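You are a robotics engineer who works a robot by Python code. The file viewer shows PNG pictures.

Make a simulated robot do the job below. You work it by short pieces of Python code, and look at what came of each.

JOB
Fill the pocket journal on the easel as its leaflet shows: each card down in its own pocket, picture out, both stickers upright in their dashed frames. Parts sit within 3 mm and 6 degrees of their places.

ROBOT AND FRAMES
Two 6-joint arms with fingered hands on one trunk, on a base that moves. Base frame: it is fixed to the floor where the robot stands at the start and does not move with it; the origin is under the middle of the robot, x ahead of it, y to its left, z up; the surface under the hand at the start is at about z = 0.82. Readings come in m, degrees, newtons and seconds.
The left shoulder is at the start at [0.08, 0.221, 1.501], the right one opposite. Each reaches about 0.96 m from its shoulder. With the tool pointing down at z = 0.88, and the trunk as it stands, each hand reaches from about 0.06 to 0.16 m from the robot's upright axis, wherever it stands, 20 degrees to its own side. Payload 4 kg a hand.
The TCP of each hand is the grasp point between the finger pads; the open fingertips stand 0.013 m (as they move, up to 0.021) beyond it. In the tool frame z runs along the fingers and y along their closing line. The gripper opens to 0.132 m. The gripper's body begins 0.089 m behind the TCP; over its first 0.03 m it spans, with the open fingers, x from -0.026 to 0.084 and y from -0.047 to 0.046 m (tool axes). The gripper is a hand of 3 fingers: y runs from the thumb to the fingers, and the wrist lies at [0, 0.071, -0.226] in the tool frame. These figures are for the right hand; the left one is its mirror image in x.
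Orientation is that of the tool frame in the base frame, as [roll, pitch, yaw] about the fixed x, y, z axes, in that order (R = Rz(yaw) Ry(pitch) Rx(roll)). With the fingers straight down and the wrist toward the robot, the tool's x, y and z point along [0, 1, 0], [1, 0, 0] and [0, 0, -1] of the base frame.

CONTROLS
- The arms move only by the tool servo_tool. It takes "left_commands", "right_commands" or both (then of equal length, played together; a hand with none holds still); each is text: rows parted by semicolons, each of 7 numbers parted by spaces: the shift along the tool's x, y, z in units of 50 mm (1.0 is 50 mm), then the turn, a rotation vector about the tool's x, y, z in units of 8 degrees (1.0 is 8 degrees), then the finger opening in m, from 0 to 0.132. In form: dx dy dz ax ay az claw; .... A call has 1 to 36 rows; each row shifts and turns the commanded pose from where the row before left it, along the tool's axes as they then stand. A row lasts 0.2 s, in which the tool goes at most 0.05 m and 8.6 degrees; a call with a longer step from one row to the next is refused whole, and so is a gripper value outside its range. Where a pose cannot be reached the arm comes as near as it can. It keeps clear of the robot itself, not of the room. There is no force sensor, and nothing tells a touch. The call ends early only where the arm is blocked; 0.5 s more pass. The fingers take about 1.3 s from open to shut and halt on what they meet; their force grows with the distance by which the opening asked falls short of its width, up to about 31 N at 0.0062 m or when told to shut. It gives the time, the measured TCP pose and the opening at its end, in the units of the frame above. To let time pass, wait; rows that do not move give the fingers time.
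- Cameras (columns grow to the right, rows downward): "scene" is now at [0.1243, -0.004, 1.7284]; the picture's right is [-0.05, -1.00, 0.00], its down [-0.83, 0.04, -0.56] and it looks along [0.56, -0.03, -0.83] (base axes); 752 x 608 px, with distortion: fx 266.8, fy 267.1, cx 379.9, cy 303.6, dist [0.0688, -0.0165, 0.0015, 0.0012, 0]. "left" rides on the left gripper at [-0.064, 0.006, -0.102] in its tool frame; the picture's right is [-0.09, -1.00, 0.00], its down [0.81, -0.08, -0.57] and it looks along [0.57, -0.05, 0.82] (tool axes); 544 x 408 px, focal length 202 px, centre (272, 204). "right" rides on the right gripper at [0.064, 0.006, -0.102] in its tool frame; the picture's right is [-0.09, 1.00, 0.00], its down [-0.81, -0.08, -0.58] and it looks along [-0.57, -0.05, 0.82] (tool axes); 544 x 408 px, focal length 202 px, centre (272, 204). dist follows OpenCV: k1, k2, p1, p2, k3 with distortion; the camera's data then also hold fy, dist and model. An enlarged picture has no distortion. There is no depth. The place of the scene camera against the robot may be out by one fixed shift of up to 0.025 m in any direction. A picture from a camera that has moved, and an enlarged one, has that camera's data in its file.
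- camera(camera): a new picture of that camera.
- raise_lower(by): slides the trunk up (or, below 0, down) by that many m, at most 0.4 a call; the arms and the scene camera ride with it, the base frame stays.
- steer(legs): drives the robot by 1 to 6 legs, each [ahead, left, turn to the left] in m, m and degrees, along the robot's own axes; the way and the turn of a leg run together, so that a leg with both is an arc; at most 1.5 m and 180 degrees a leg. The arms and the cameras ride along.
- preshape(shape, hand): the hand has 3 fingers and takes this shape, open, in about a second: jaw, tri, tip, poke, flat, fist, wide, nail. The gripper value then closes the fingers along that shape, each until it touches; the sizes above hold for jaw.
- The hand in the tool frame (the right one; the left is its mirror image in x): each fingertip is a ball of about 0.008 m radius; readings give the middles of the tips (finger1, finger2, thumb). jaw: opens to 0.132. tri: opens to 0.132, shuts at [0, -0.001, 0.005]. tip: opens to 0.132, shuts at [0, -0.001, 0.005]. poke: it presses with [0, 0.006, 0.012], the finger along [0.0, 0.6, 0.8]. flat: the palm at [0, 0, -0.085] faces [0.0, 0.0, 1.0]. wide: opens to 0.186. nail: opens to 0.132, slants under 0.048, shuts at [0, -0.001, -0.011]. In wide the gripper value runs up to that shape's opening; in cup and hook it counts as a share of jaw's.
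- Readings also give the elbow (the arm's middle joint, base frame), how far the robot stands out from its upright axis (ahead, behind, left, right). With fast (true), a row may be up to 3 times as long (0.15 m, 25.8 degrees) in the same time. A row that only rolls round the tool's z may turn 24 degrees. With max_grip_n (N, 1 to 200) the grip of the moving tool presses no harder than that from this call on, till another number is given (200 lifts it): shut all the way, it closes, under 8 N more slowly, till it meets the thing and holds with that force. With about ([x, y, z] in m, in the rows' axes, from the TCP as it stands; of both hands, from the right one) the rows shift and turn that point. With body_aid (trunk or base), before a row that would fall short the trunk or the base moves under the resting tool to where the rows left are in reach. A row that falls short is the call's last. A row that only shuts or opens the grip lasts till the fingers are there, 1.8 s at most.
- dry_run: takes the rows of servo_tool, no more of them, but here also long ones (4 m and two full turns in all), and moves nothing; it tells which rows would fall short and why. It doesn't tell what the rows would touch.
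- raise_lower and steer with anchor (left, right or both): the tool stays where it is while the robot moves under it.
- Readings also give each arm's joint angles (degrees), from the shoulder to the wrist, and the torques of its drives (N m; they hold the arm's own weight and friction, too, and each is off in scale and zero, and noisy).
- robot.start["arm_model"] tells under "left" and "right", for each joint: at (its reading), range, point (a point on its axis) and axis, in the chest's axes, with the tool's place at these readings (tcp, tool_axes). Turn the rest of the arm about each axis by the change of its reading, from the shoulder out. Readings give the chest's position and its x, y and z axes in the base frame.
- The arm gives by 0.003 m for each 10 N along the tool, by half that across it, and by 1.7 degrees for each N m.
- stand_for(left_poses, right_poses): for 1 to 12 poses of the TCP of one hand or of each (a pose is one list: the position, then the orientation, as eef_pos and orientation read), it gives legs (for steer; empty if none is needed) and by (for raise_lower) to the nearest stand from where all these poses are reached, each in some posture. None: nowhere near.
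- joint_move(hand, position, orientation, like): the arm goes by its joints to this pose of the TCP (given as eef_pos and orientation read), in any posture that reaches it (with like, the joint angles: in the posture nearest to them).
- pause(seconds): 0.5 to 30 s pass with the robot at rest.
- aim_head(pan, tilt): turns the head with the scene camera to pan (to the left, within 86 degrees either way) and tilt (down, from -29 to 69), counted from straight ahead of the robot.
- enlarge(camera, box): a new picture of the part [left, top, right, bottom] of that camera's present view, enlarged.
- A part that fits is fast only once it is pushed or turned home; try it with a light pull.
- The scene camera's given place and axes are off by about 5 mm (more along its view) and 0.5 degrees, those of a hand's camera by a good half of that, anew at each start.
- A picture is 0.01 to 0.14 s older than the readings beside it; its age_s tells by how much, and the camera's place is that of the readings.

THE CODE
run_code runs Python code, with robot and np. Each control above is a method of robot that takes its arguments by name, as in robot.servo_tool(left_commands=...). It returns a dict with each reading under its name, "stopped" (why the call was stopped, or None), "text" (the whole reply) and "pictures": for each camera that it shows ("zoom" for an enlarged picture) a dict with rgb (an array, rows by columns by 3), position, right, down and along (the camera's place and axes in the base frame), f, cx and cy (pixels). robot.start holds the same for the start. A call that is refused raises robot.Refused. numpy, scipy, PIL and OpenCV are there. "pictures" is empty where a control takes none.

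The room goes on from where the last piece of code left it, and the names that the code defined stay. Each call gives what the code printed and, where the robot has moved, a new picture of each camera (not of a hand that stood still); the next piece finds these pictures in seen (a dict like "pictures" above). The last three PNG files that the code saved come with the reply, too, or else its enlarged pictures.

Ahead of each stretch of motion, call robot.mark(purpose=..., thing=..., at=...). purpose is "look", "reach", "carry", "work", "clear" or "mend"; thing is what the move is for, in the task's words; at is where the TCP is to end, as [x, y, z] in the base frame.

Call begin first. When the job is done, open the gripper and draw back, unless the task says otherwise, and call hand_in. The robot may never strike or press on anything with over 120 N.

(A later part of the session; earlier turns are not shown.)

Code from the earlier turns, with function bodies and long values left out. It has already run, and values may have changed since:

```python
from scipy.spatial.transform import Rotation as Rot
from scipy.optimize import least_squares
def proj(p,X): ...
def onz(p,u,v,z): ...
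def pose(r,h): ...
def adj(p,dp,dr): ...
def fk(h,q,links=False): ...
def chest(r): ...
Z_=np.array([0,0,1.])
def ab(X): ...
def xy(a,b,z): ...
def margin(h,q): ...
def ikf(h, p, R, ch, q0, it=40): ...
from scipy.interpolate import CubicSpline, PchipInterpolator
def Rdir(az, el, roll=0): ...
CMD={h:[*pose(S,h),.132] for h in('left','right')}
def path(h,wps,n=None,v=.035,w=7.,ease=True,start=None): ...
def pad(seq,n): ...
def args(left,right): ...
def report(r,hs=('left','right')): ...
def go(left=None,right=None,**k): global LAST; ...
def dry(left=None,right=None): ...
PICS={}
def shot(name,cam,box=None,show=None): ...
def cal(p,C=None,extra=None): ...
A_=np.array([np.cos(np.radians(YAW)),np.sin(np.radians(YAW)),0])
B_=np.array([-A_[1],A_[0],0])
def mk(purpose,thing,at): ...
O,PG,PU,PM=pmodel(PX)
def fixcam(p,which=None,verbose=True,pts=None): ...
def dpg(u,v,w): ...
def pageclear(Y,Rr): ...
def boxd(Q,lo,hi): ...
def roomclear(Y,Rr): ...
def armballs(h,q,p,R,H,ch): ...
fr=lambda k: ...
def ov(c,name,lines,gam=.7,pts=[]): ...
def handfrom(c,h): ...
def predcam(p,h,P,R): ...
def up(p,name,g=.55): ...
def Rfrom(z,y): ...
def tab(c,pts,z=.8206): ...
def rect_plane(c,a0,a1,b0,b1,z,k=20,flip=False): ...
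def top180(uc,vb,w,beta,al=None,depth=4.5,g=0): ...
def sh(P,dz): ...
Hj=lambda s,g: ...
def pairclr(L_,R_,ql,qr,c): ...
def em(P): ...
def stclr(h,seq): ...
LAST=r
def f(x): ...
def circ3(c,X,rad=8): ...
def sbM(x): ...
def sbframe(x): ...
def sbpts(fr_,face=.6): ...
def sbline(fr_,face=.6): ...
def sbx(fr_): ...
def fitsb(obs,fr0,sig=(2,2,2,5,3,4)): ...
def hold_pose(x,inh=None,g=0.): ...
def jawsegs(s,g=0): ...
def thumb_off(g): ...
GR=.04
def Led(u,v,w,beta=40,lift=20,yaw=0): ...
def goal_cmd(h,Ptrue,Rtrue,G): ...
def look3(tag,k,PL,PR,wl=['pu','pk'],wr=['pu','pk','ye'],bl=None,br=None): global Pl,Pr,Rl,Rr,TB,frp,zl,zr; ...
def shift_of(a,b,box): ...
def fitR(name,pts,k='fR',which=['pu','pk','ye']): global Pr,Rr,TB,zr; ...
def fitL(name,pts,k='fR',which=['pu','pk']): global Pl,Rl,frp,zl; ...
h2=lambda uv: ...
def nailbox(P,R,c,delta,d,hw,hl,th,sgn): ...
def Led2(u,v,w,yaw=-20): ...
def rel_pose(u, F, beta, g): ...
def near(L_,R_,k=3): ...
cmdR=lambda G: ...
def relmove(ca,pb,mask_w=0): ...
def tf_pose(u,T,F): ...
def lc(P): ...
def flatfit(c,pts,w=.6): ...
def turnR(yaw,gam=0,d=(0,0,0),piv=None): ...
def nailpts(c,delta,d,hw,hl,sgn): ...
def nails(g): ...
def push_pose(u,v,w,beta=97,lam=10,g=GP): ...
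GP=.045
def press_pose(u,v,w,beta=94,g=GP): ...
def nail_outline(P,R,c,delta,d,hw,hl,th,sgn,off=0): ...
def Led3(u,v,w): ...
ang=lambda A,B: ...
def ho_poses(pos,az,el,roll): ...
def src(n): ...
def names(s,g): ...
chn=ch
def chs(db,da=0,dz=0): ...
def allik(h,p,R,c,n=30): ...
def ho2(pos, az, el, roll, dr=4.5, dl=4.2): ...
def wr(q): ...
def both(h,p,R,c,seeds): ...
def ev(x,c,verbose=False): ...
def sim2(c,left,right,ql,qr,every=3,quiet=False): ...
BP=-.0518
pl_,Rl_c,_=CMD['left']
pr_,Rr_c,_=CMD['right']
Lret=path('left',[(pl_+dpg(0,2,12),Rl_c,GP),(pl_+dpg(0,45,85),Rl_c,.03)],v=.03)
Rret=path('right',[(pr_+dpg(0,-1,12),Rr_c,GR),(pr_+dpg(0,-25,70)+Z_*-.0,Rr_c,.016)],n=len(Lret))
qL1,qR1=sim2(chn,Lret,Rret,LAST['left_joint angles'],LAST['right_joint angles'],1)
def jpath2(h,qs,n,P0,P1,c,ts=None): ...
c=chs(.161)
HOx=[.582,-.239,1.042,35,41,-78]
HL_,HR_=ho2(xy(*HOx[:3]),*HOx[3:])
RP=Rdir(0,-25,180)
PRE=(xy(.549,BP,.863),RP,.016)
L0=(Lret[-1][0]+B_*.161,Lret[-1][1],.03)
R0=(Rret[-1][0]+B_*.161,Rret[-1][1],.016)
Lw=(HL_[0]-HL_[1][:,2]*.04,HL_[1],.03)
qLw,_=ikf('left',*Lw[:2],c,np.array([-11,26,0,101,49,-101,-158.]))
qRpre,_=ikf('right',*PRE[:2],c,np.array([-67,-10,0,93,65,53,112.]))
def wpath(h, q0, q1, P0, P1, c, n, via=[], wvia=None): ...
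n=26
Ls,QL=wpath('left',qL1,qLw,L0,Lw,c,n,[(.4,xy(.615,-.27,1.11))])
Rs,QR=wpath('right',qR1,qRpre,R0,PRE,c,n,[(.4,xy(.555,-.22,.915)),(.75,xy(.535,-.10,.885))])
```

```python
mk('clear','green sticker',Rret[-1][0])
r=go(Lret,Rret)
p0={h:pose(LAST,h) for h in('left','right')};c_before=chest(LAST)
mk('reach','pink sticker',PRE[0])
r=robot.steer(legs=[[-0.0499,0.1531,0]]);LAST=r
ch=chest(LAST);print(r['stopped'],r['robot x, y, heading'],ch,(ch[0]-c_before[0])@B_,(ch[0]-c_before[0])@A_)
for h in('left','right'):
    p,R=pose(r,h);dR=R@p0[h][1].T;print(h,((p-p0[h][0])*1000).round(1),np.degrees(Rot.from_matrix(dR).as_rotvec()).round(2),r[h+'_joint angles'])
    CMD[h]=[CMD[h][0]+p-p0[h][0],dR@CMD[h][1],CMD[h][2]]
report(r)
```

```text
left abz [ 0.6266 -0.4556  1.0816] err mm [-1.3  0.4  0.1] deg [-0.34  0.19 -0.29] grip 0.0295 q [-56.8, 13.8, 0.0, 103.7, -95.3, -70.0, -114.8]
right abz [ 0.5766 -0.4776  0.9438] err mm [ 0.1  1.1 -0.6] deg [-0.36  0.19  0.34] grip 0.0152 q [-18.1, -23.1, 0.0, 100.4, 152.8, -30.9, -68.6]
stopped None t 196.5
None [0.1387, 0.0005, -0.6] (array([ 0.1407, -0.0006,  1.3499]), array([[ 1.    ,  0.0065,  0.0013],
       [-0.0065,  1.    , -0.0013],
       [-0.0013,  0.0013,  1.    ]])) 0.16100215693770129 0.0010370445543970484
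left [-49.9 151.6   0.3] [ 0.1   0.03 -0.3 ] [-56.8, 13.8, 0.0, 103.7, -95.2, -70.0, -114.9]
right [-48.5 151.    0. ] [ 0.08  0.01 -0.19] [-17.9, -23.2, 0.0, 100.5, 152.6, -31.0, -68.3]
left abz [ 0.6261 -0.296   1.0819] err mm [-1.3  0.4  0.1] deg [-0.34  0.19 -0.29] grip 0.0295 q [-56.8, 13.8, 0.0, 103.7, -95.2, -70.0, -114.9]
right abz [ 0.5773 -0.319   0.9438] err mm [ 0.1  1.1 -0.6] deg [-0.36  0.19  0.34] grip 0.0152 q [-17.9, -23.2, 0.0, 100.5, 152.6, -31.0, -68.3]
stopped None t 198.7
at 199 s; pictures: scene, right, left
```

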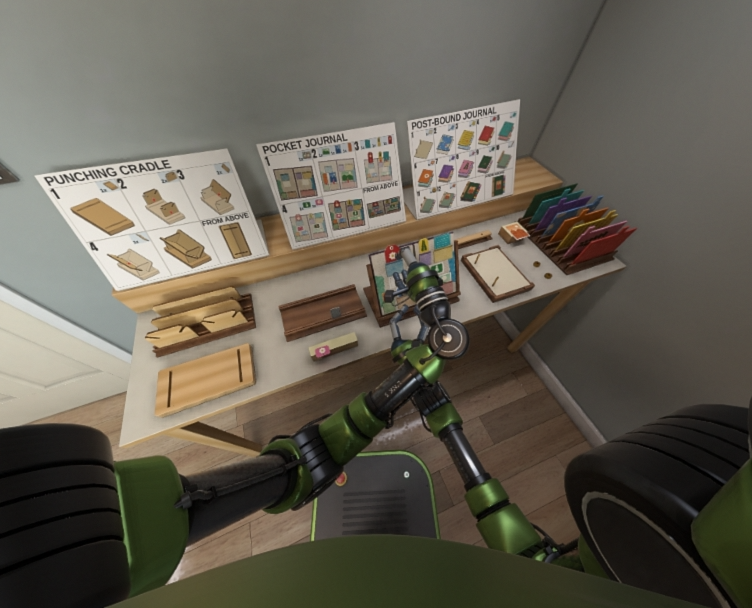

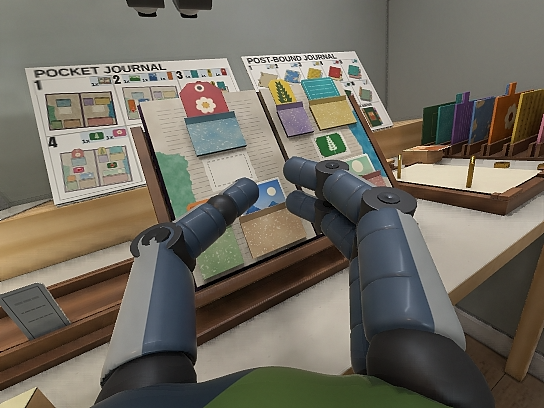

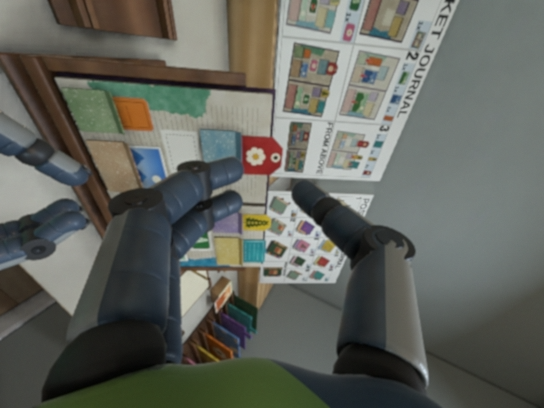

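```python
p=shot('pk_s1','scene',[290,325,370,375],'a.png')
p=shot('pg_r1','right',[130,70,400,280],'b.png')
p=shot('leaf1','scene',[255,115,410,255],'c.png')
c=ch
qL1=np.array(LAST['left_joint angles']);qR1=np.array(LAST['right_joint angles'])
qLw,_=ikf('left',*Lw[:2],c,qLw);qRpre,_=ikf('right',*PRE[:2],c,qRpre)
n=24
Ls,QL=wpath('left',qL1,qLw,CMD['left'],Lw,c,n,[(.4,xy(.625,-.27,1.115))])
Rs,QR=wpath('right',qR1,qRpre,CMD['right'],PRE,c,n,[(.4,xy(.570,-.22,.905)),(.75,xy(.545,-.10,.882))])
sim2(c,Ls,Rs,qL1,qR1,2)
dry(Ls,Rs)
```

```text
left max step mm 6.5 deg 7.5
right max step mm 17.7 deg 5.4
row arm Lpage Rpage Rtab Rblk Reas Lmar Rmar ikerr qr567 ql567
[[   0   77   51   67   79  112   68   44   11    0  153  -30  -68  -94  -70 -116]
 [   2   94   51   63   81  110   59   38   17    0  147  -23  -55  -83  -73 -119]
 [   4   94   50   59   76   97   50   30   24    0  140  -15  -39  -70  -76 -123]
 [   6   84   50   47   69   85   44   24   31    0  133   -7  -24  -56  -79 -126]
 [   8   74  110   44   61   71   41   20   32    1  130    0  -12  -43  -82 -130]
 [  10   63   86   44   53   50   45   18   31    0  113    9   14  -29  -86 -134]
 [  12   51   87  550   47   29   59   17   32    0  105   17   30  -16  -89 -138]
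 [  14   39   87  540   41   31   83   19   33    0   97   25   46   -2  -92 -142]
 [  16   30   88  530   35   33  109   20   36    0   89   33   62   11  -95 -146]
 [  18   29   90  521   29   29  130   17   40    0   81   41   79   25  -98 -150]
 [  20   40   80  513   21   24  147   14   39    0   73   49   95   38 -101 -154]
 [  22   58   69  507   15   20  158   11   37    0   67   55  108   49 -104 -157]
 [  23   61   68  506   14   19  160   11   37    0   66   56  110   50 -104 -157]]
min [28.2 49.6 44.  13.7 19.3 41.  10.8 10.6] ql [  -8.   31.    0.   98.   50. -104. -157.] qr [-70. -13.   0.  95.  66.  56. 110.]
every row is in reach
left fingertips at the last pose, as now bent (base frame): [[0.637, 0.003, 1.069], [0.632, -0.012, 1.088], [0.673, -0.03, 1.069]]
right fingertips at the last pose, as now bent (base frame): [[0.537, 0.109, 0.845], [0.529, 0.131, 0.844], [0.545, 0.124, 0.874]]
at 199 s; pictures: scene, a.png, b.png, c.png
```

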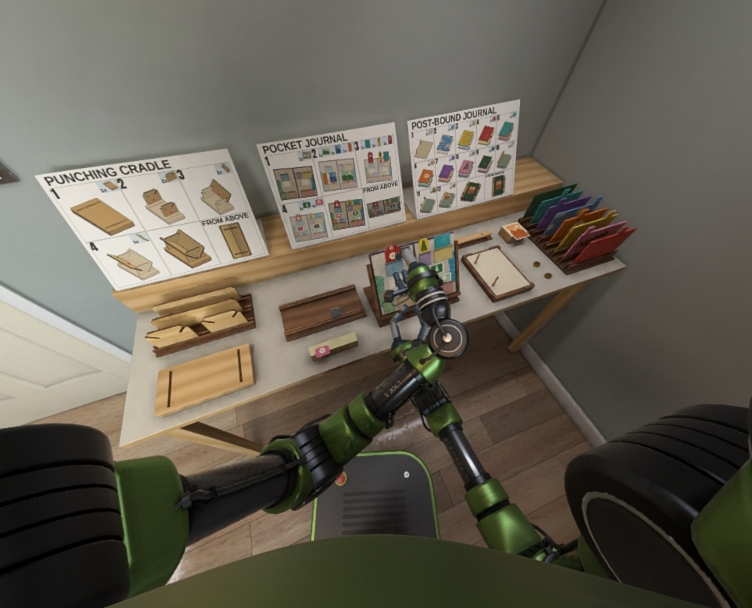

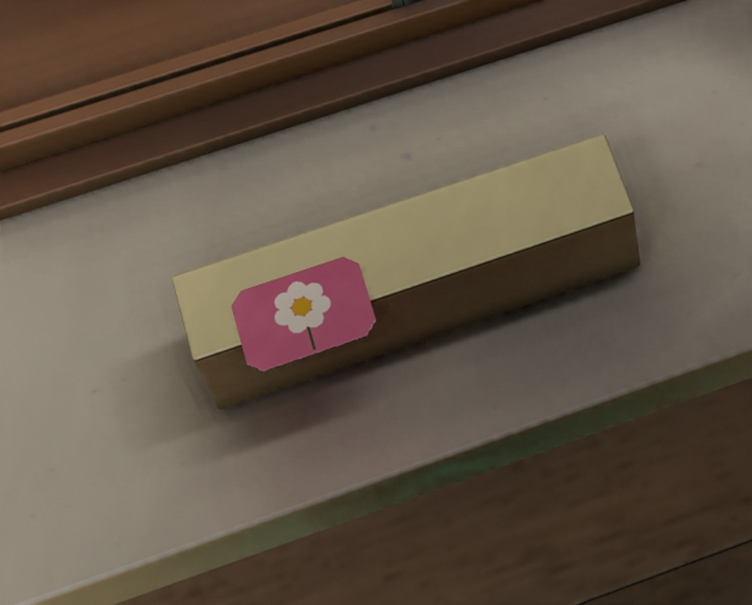

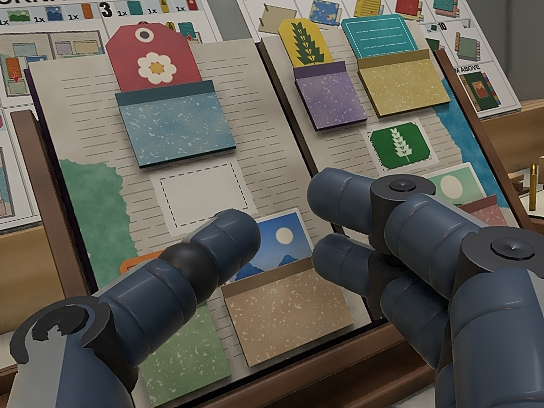

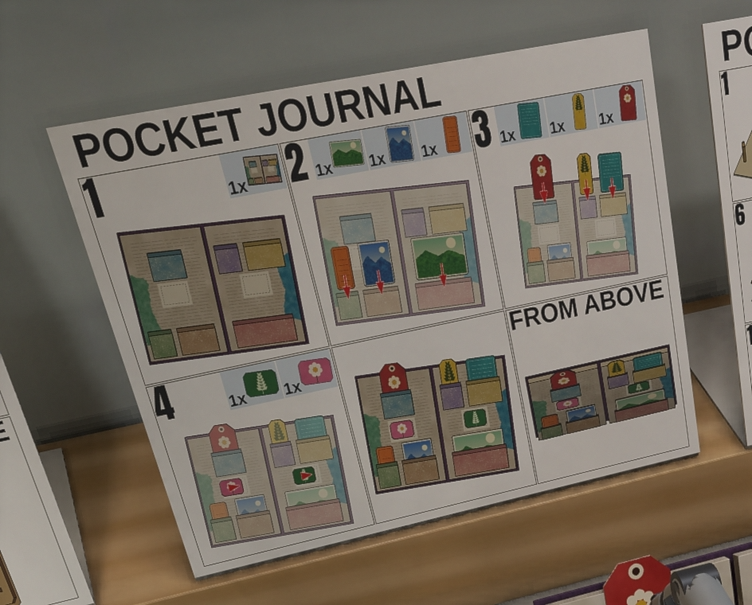

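```python
cs=cal(PICS['pk_s1'])
print('block',[ (ab(onz(cs,*uv,.8586))*1000).round(1).tolist() for uv in [(174,278),(605,135),(633,211),(194,359)]])
S_=dict(TL=(241,291),TR=(345,257),UR=(360,265),LR=(377,320),BR=(368,334),BL=(263,371),LL=(246,363),UL=(232,306))
Q={k:(ab(onz(cs,*uv,.8598))*1000).round(1) for k,uv in S_.items()};print(Q);print(np.mean(list(Q.values()),0))
zr=fixcam(PICS['pg_r1'],['bl','pu','ye','br'])
ov(zr,'a.png',fr('fL')+fr('fR'))
```

```text
block [[609.0, -16.6, 858.6], [609.4, -156.0, 858.6], [580.6, -155.9, 858.6], [580.6, -16.3, 858.6]]
{'TL': array([596.8, -34.9, 859.8]), 'TR': array([596.6, -67.6, 859.8]), 'UR': array([592.4, -71.2, 859.8]), 'LR': array([572.7, -71.3, 859.8]), 'BR': array([569.2, -67.5, 859.8]), 'BL': array([568.8, -34.9, 859.8]), 'LL': array([573.1, -30.8, 859.8]), 'UL': array([592.9, -31.2, 859.8])}
[582.8125 -51.175  859.8   ]
cam fix [ 1.4 -0.4 -1.2] [-0.05 -0.03 -0.02] n 248 med px 0.23356136535702549
at 199 s; pictures: a.png
```

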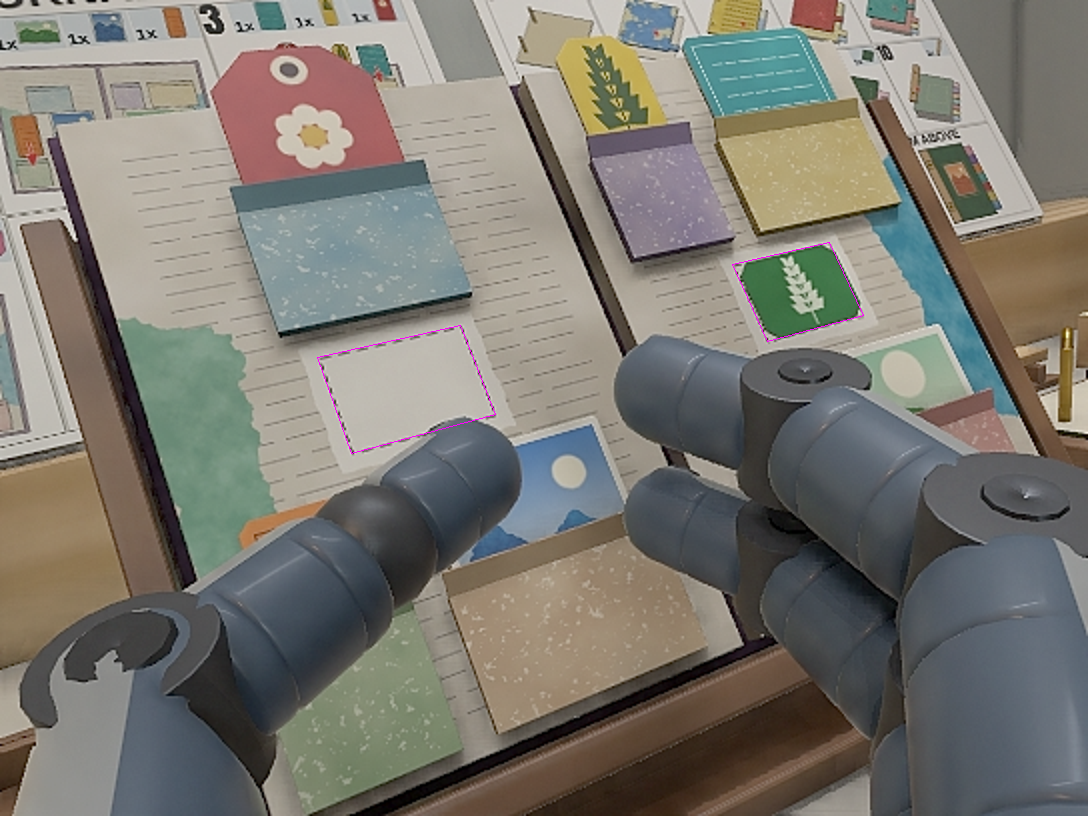

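```python
mk('reach','pink sticker',PRE[0])
r=go(Ls,Rs)
p=shot('pk_r1','right',[150,100,400,290],'a.png')
p=shot('pk_s2','scene',[290,325,370,385],'b.png')
print(r['right_fingertips'])
```

```text
left abz [ 0.6251 -0.2706  1.1148] err mm [ 22.  -46.9  38.1] deg [ 19.8  -44.    57.61] grip 0.0295 q [-42.4, 16.9, 0.0, 128.1, -42.7, -82.9, -130.5]
right abz [ 0.5723 -0.2353  0.91  ] err mm [  79.  -167.3   47. ] deg [-63.11 -15.6    6.83] grip 0.0152 q [-34.6, -26.5, 0.0, 115.2, 141.0, -0.7, -25.0]
stopped None t 201.2
[[0.0118, 0.016, 0.0053], [-0.0117, 0.0161, 0.0049], [-0.0003, -0.0175, 0.0044]]
at 201 s; pictures: scene, right, left, a.png, b.png
```

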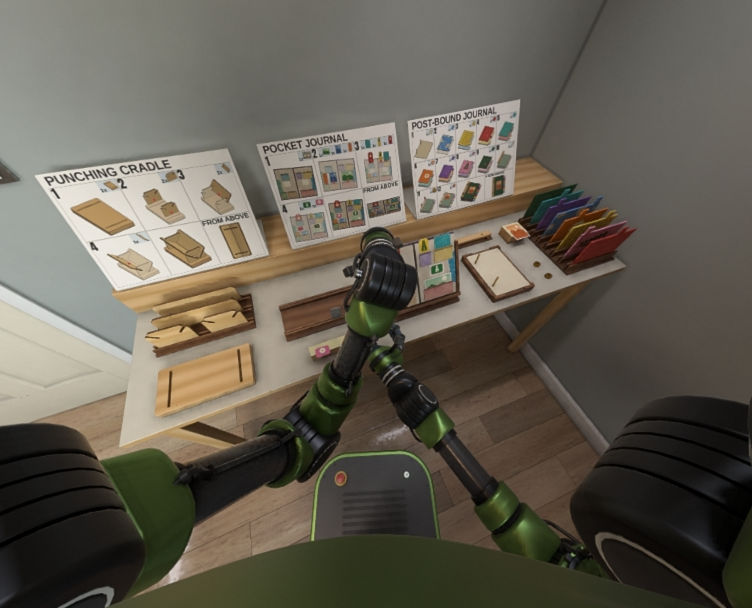

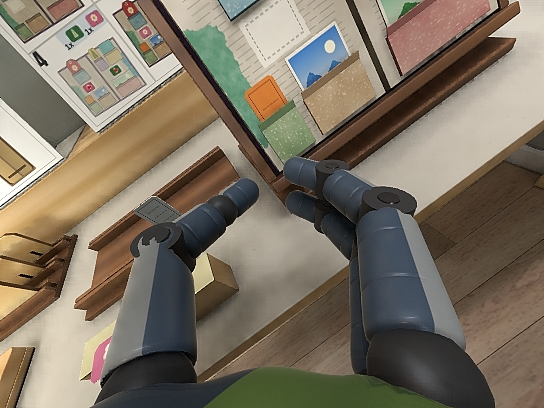

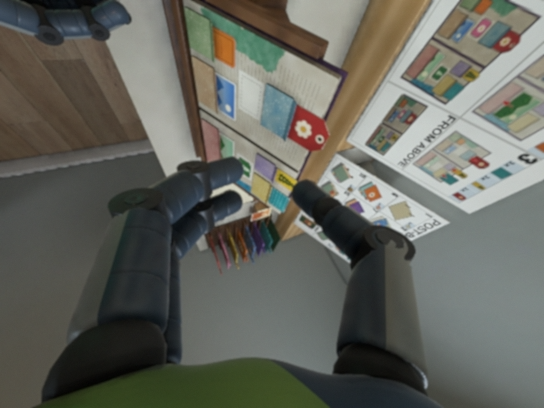

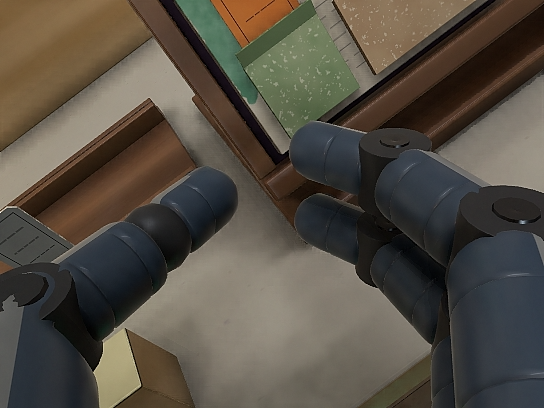

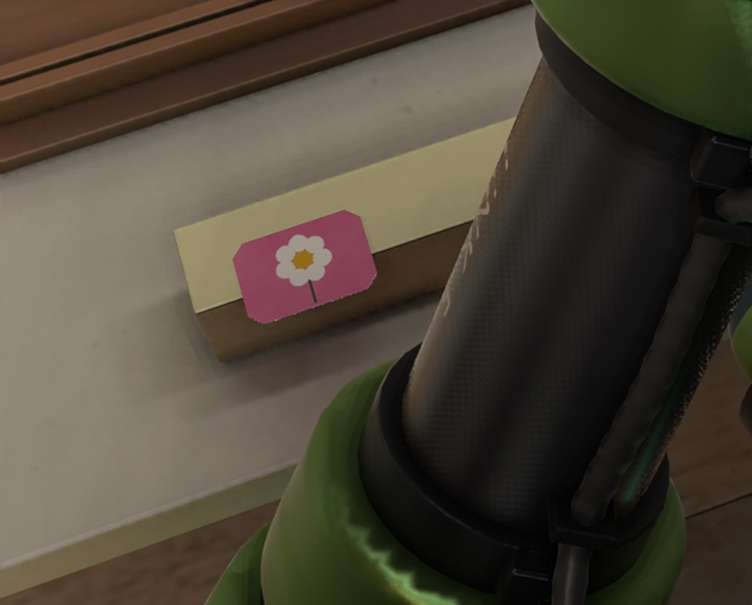

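```python
print(LAST['text'][:1500])
for i in range(6,11):
    print(i,[( ((pose(LAST,h)[0]-S[i][0])*1000).round(1), np.degrees(Rot.from_matrix(pose(LAST,h)[1]@S[i][1].T).as_rotvec()).round(2)) for h,S in(('left',Ls),('right',Rs))])
```

```text
clock: 201.2
left_eef_pos: [0.6782, -0.0636, 1.1148]
left_orientation: [-150.2, -23.9, -79.2]
left_grip_width: 0.0295
left_shape: jaw
left_fingertips: [[-0.0121, 0.0234, 0.005], [0.0118, 0.0229, 0.0055], [0.0, -0.0238, 0.004]]
left_joint angles: [-42.4, 16.9, 0.0, 128.1, -42.7, -82.9, -130.5]
left_joint torques: [0.23, 15.73, -0.09, 7.9, -0.59, 1.05, 0.09]
left_elbow: [0.3276, 0.123, 1.001]
right_eef_pos: [0.617, -0.0464, 0.91]
right_orientation: [-131.6, -63.8, -53.9]
right_grip_width: 0.0152
right_shape: jaw
right_fingertips: [[0.0118, 0.016, 0.0053], [-0.0117, 0.0161, 0.0049], [-0.0003, -0.0175, 0.0044]]
right_joint angles: [-34.6, -26.5, 0.0, 115.2, 141.0, -0.7, -25.0]
right_joint torques: [-1.21, 1.19, -0.89, 9.02, 0.05, -1.32, -0.03]
right_elbow: [0.1087, -0.2938, 1.0013]
right hand out of reach, approached as far as the arm can: row 9 (row 9: the arm can't take that pose from this posture; short by 0.006 m and 2.0 degrees)
left joints allow a turn about the tool's z of: [40.0, -50.0]
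right joints allow a turn about the tool's z of: [0.0, 0.0]
trunk travel left (down, up): [-0.603, 0.237]
robot x, y, heading: [0.1387, 0.0004, -0.6]
stands out: [0.573, 0.29, 0.321, 0.37]
chest position: [0.1411, 0.0005, 1.352]
chest axes: [[1.0, -0.0065, -0.0012], [0.0065, 1.0, 0.0008], [0.0012, -0.0008, 1.0]]
head pan, tilt: [-2.7, 55.6]
6 [(array([-3.4,  8. ,  6.4]), array([-5.87,  5.71, -5.53])), (array([-10.4,  21.2,  -6.4]), array([4.21, 6.06, 0.46]))]
7 [(array([-2.2,  5.1,  3.4]), array([-2.91,  2.83, -3.09])), (array([-5.2,  9.6, -2.2]), array([1.56, 2.48, 0.42]))]
8 [(array([-0.8,  2.1,  1.1]), array([-0.41,  0.08, -0.41])), (array([ 1. , -2.8,  1.9]), array([-1.25, -0.84,  0.6 ]))]
9 [(array([ 0.5, -1. , -0.4]), array([ 1.66, -2.56,  2.47])), (array([  8.1, -16. ,   5.6]), array([-4.27, -3.88,  0.93]))]
10 [(array([ 2. , -4.3, -0.9]), array([ 3.34, -5.15,  5.55])), (array([ 16.2, -30.1,   9. ]), array([-7.5 , -6.64,  1.35]))]
at 201 s; pictures: none, as the robot has not moved
```

```python
ch=chest(LAST);c=ch
CMD['left']=list(Ls[8]);p_,R_=pose(LAST,'right');CMD['right']=[p_,R_,.016]
qL1=np.array(LAST['left_joint angles']);qR1=np.array(LAST['right_joint angles'])
n=17
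Ls2,QL=wpath('left',qL1,qLw,CMD['left'],Lw,c,n,[])
Rs2,QR=wpath('right',qR1,qRpre,CMD['right'],PRE,c,n,[(.5,xy(.548,-.125,.892))],wvia=[(.12,[139,13,-19]),(.35,[120,26,12])])
sim2(c,Ls2,Rs2,qL1,qR1,1);print(QR.round(0)[:6])
dry(Ls2,Rs2)
# joint-linear alternative
Rj=jpath2('right',[qR1,qRpre],12,CMD['right'],PRE,c);print(np.array([ab(x[0]) for x in Rj]).round(3))
```

```text
left max step mm 4.5 deg 7.0
right max step mm 16.9 deg 6.4
row arm Lpage Rpage Rtab Rblk Reas Lmar Rmar ikerr qr567 ql567
[[   0   74  109   44   63   72   43   20   20    0  144    1  -28  -42  -83 -131]
 [   1   65   86   44   63   65   45   20   21    0  143    6  -26  -38  -84 -132]
 [   2   53   86   44   61   54   48   19   24    0  140   13  -20  -32  -86 -134]
 [   3   45   86   50   59   45   55   18   28    0  136   18  -12  -25  -87 -136]
 [   4   38   87  548   56   40   63   18   29    0  129   22   -2  -19  -89 -138]
 [   5   32   87  543   53   35   70   19   30    0  122   25    9  -13  -90 -139]
 [   6   27   87  537   50   35   79   19   31    0  116   28   19   -6  -92 -141]
 [   7   22   87  531   47   36   89   21   32    0  111   32   28    0  -93 -143]
 [   8   20   87  526   44   35   99   21   33    0  105   35   38    7  -94 -145]
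 [   9   18   88  522   40   34  108   19   35    0   99   39   48   13  -96 -147]
 [  10   20   89  518   36   31  117   18   38    0   94   42   59   20  -97 -149]
 [  11   23   86  515   31   29  126   16   40    0   88   45   69   26  -99 -150]
 [  12   28   81  512   27   27  135   15   39    0   82   48   80   32 -100 -152]
 [  13   36   76  510   22   24  144   13   38    0   76   51   90   39 -102 -154]
 [  14   49   71  508   17   21  153   12   37    0   71   54  101   45 -103 -156]
 [  15   59   69  507   15   20  158   11   37    0   67   55  108   49 -104 -157]
 [  16   62   68  506   14   19  160   11   37    0   66   56  111   50 -104 -157]]
min [18.4 68.1 44.  13.7 19.3 42.7 11.  19.5] ql [  -8.   31.    0.   98.   50. -104. -157.] qr [-70. -13.   0.  95.  66.  56. 111.]
[[-35. -26.   0. 115. 141.   1. -25.]
 [-38. -25.   0. 116. 140.   6. -23.]
 [-42. -24.   0. 118. 139.  13. -19.]
 [-46. -24.   0. 118. 135.  18. -12.]
 [-50. -23.   0. 118. 129.  22.  -2.]
 [-53. -22.   0. 117. 122.  25.   9.]]
every row is in reach
left fingertips at the last pose, as now bent (base frame): [[0.636, 0.003, 1.069], [0.632, -0.012, 1.088], [0.672, -0.03, 1.069]]
right fingertips at the last pose, as now bent (base frame): [[0.539, 0.108, 0.845], [0.531, 0.13, 0.844], [0.547, 0.123, 0.875]]
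right max step mm 34.6 deg 11.0
[[ 0.572 -0.232  0.903]
 [ 0.57  -0.222  0.883]
 [ 0.565 -0.208  0.855]
 [ 0.559 -0.196  0.834]
 [ 0.554 -0.184  0.819]
 [ 0.551 -0.17   0.811]
 [ 0.55  -0.154  0.81 ]
 [ 0.551 -0.133  0.815]
 [ 0.552 -0.109  0.826]
 [ 0.552 -0.079  0.844]
 [ 0.55  -0.059  0.858]
 [ 0.549 -0.052  0.863]]
at 201 s; pictures: scene
```

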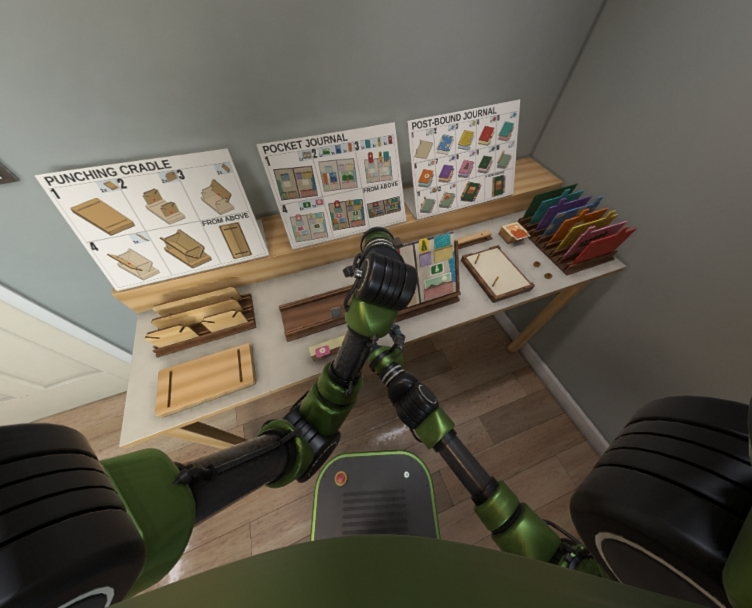

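```python
Ls2,QL=wpath('left',qL1,qLw,CMD['left'],Lw,c,15,[])
Rs2,QR=wpath('right',qR1,qRpre,CMD['right'],PRE,c,21,[(.5,xy(.550,-.135,.888))],wvia=[(.12,[139,13,-19]),(.35,[120,26,12])])
Rs2=Rs2[1:]
sim2(c,Ls2,Rs2,qL1,qR1,3)
t=robot.dry_run(**args(Ls2,Rs2))['text'];print(t[:80])
if t.startswith('every row'):
    mk('reach','pink sticker',PRE[0])
    r=go(Ls2,Rs2)
    print([l for l in r['text'].split('\n') if 'reach' in l or 'block' in l])
    p=shot('pk_r1','right',[150,100,400,290],'a.png')
    p=shot('pk_s2','scene',[290,325,370,385],'b.png')
    print(r['right_fingertips'])
```

```text
left max step mm 5.2 deg 8.0
right max step mm 11.8 deg 5.2
row arm Lpage Rpage Rtab Rblk Reas Lmar Rmar ikerr qr567 ql567
[[   0   66  109   44   62   68   44   20   22    0  142    5  -25  -42  -83 -131]
 [   3   49   87   50   56   44   53   18   29    0  135   19  -10  -23  -88 -137]
 [   6   43   87  540   48   32   68   20   31    0  119   27   14    0  -93 -143]
 [   9   39   89  528   40   31   88   17   34    0  106   35   37   22  -98 -149]
 [  12   42   72  518   31   27  112   12   38    0   92   43   61   44 -103 -156]
 [  15   49   68  511   22   23  136   11   39    0   79   50   86   50 -104 -157]
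 [  18   60   68  507   14   20  158   11   37    0   67   55  108   50 -104 -157]
 [  19   62   68  506   14   19  160   11   37    0   66   56  111   50 -104 -157]]
min [38.4 68.1 44.  13.7 19.3 43.7 11.  22. ] ql [  -8.   31.    0.   98.   50. -104. -157.] qr [-70. -13.   0.  95.  66.  56. 111.]
every row is in reach
left fingertips at the last pose, as now bent (base frame)
left abz [ 0.6204 -0.2166  1.0764] err mm [ 0.8  3.  -0.3] deg [-0.55  0.01 -0.12] grip 0.0295 q [-8.1, 30.0, 0.0, 99.9, 50.8, -104.4, -157.0]
right abz [ 0.5473 -0.0519  0.8615] err mm [-1.5 -0.7 -1.5] deg [-0.28  0.22 -0.15] grip 0.0153 q [-71.0, -13.4, 0.0, 95.7, 66.6, 56.7, 109.6]
stopped None t 206.5
[]
[[0.0118, 0.016, 0.0053], [-0.0117, 0.0161, 0.0049], [-0.0003, -0.0175, 0.0044]]
at 206 s; pictures: scene, right, left, a.png, b.png
```

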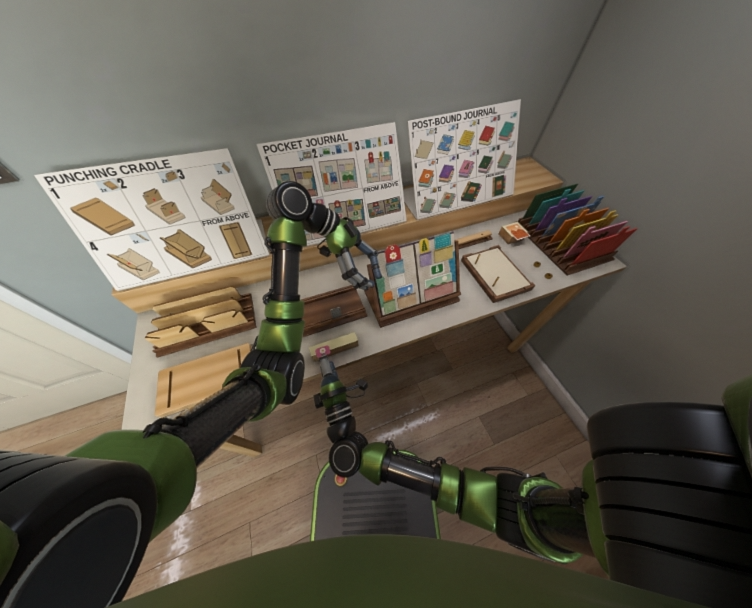

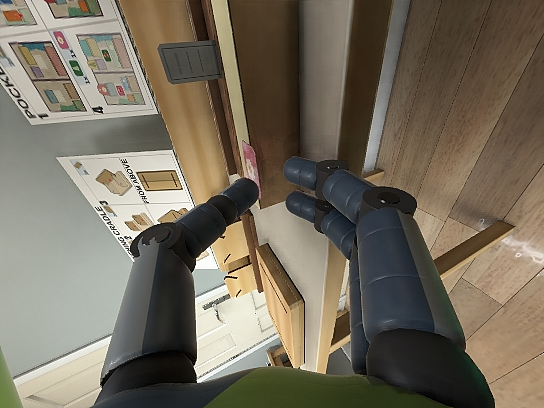

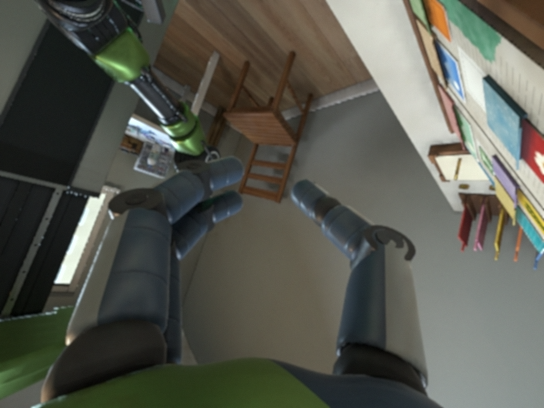

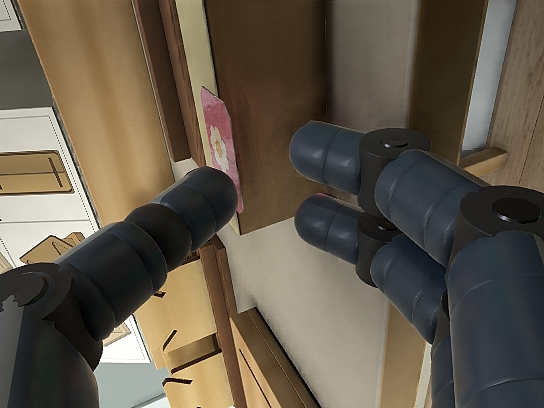

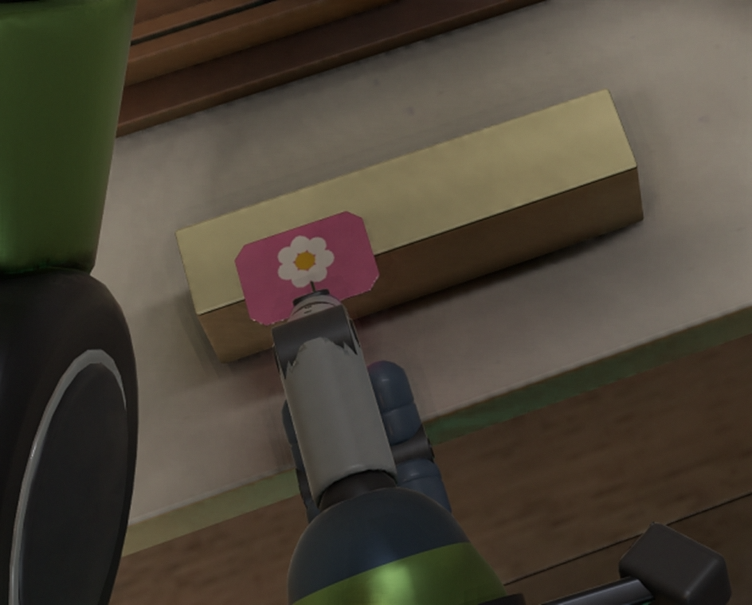

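```python
p=shot('pk_r2','right',[200,110,360,230])
Pm,Rm=pose(LAST,'right');cr=predcam(p,'right',Pm,Rm)
def blk(a0=.5817,b0=-.017,b1=-.1567,zt=.8586):
    return [[xy(a0,b1,zt),xy(a0,b0,zt),xy(.611,b0,zt),xy(.611,b1,zt)],[xy(a0,b0,zt),xy(a0,b0,.82),xy(a0,b1,.82)],[xy(.542,.1,.82),xy(.542,-.15,.82)]]
FRB=(xy(.5702,BP,.8592),np.stack([-B_,A_,Z_],1))
ov(cr,'a.png',blk()+sbline(FRB),.6)
up(p,'b.png',.6)
```

```text
at 206 s; pictures: a.png, b.png
```

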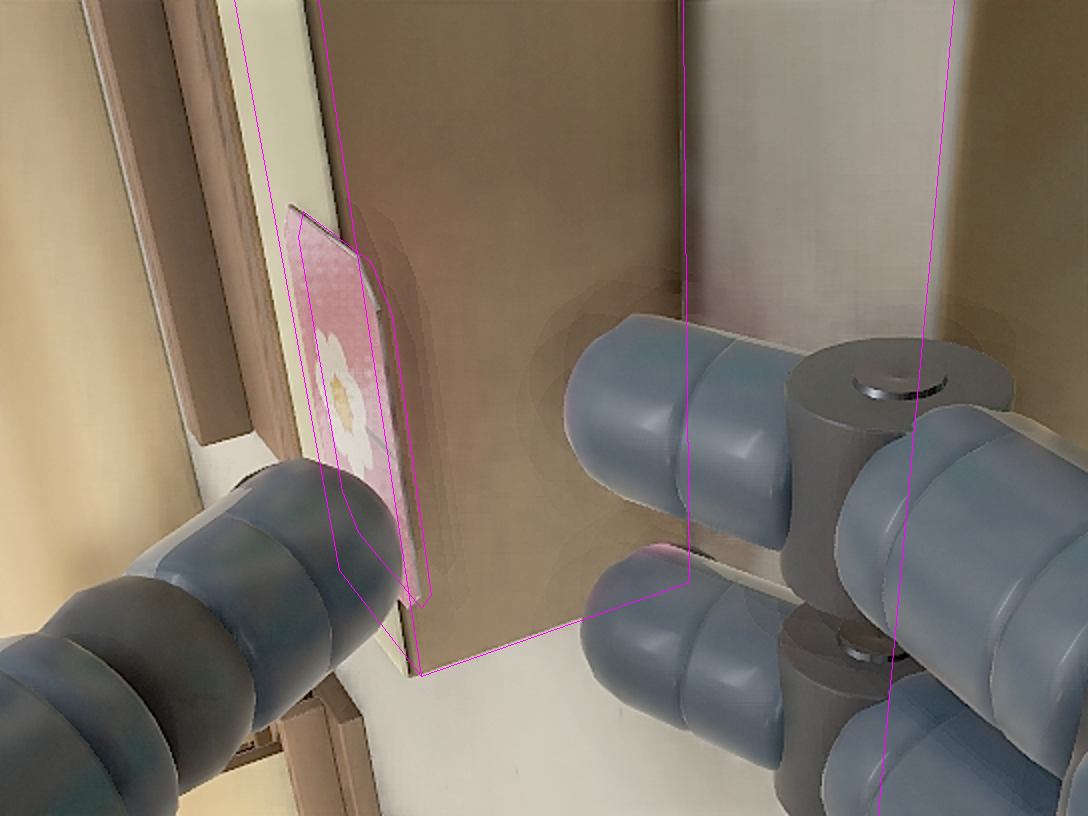

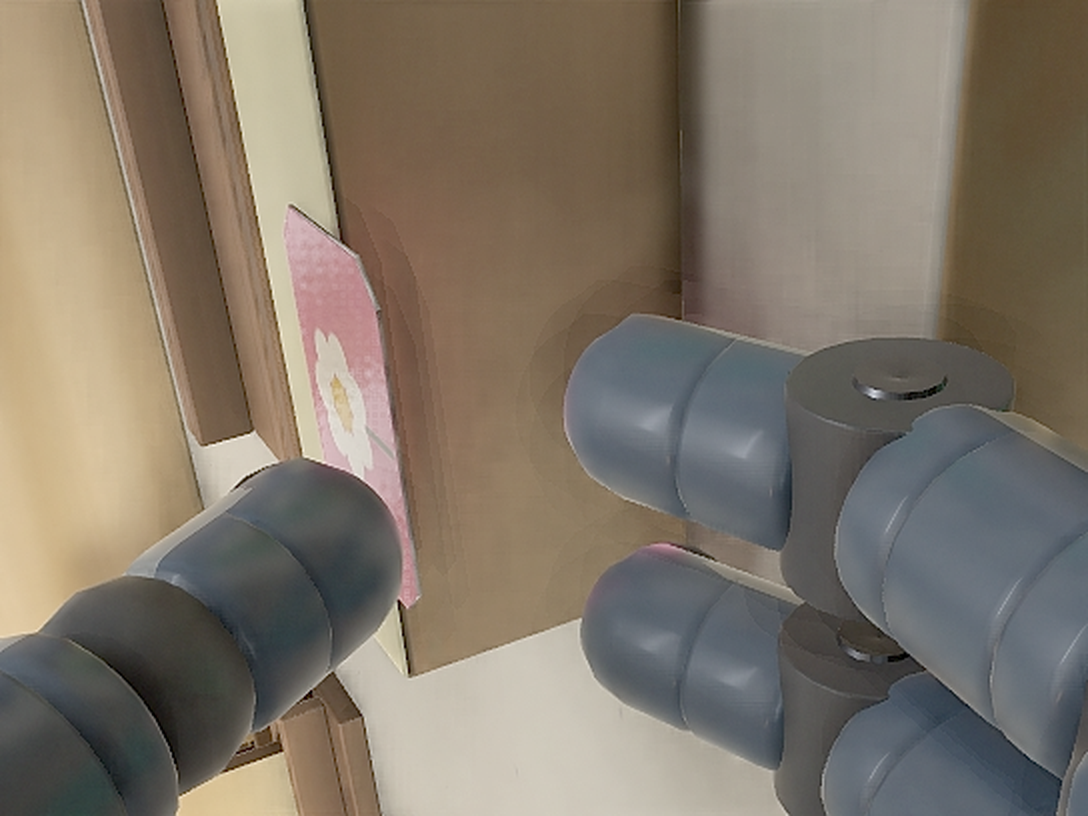

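```python
obs={'UR':(290,205),'LR':(359,256),'BR':(377,311),'BL':(421,596),'LL':(411,606)}
PS=sbpts(FRB)
def linedist(c,A,B,uv):
    a,b=proj(c,A)[0],proj(c,B)[0];d=(b-a)/np.linalg.norm(b-a);q=h2(uv)-a;return d[0]*q[1]-d[1]*q[0]
def fb(x):
    c=adj(cr,x[:3]/1000,np.radians(x[3:6]));r=[];ds=(A_*x[6]+B_*x[7])/1000
    for k,uv in obs.items(): r+=list(proj(c,PS[k]+ds)[0]-h2(uv))
    r+=list(proj(c,xy(.5817,-.017,.8586))[0]-h2((409,677)))
    for uv in[(305,0),(340,238)]: r.append(linedist(c,xy(.5817,-.017,.8586),xy(.5817,-.12,.8586),uv))
    for uv in[(218,0),(262,250)]: r.append(.5*linedist(c,xy(.6105,-.017,.8586),xy(.6105,-.12,.8586),uv))
    for uv in[(679,0),(682,300)]: r.append(.5*linedist(c,xy(.5817,-.017,.82),xy(.5817,-.12,.82),uv))
    return np.r_[r,x[:3]/2,x[3:6]/.25,x[6:]/.7]
so=least_squares(fb,np.zeros(8));x=so.x;print(x.round(2),so.fun[:-8].round(1))
c2=adj(cr,x[:3]/1000,np.radians(x[3:6]));Pr,Rr=handfrom(c2,'right');print('true',ab(Pr)*1000,'meas',ab(Pm)*1000,'cmd',ab(CMD['right'][0])*1000,np.degrees(Rot.from_matrix(Rr@RP.T).as_rotvec()).round(2))
FRB=(FRB[0]+(A_*x[6]+B_*x[7])/1000,FRB[1]);print('sticker',ab(FRB[0])*1000)
tp=np.array(LAST['right_fingertips'])
ov(c2,'a.png',blk()+sbline(FRB)+circ3(c2,Pr+Rr@tp[0],8)+circ3(c2,Pr+Rr@tp[1],8)+circ3(c2,Pr+Rr@tp[2],9),.6)
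```

```text
[ 0.89  1.46 -1.46 -0.04  0.13  0.11 -0.26 -0.06] [-0.2 -0.3 -0.9  0.3  0.9 -0.5 -0.5 -0.4 -0.3  1.3  0.5 -0.   0.4 -0.7 -1.1 -1.8  1.2  0.9]
true [548.4242 -50.6549 859.8221] meas [547.3405 -51.9483 861.5   ] cmd [549.  -51.8 863. ] [-0.32  0.35 -0.04]
sticker [569.943  -51.8595 859.2   ]
at 206 s; pictures: a.png
```

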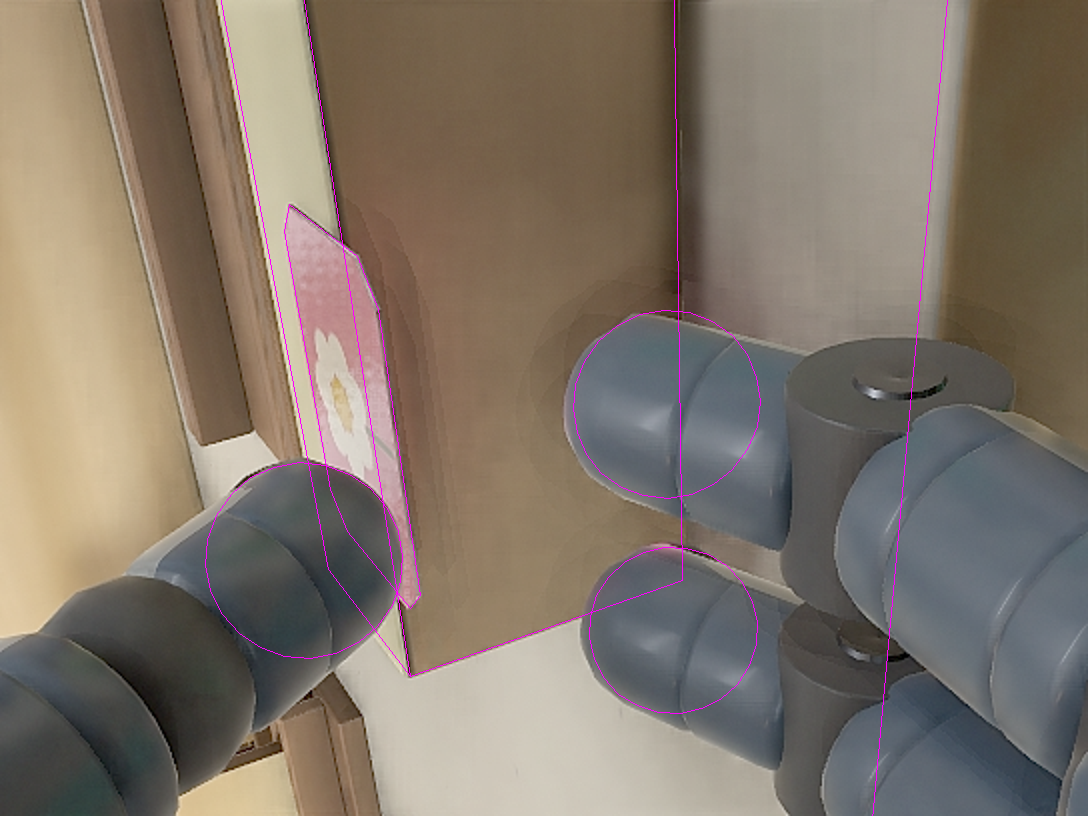

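```python
GT=(xy(.5710,-.05186,.86105),RP,.016)
G=goal_cmd('right',Pr,Rr,GT);print(ab(G[0])*1000)
seq=path('right',[G],n=4)
mk('reach','pink sticker',GT[0])
Pm0,Rm0=pose(LAST,'right')
r=go(right=seq)
Pm,Rm=pose(r,'right');Pr=Pr+Pm-Pm0;Rr=Rm@Rm0.T@Rr;print('true est',ab(Pr)*1000)
p=shot('pk_r3','right',[200,110,360,230]);cr=predcam(p,'right',Pr,Rr)
ov(cr,'a.png',blk()+sbline(FRB),.6);up(p,'b.png',.6)
```

```text
[571.5758 -53.0051 864.2279]
right abz [ 0.5694 -0.054   0.8622] err mm [-1.8 -1.6 -2. ] deg [-0.17  0.19 -0.09] grip 0.0153 q [-67.4, -11.4, 0.0, 93.8, 64.7, 53.7, 111.9]
stopped None t 207.7
true est [570.4795 -52.6887 860.5221]
at 208 s; pictures: scene, right, a.png, b.png
```

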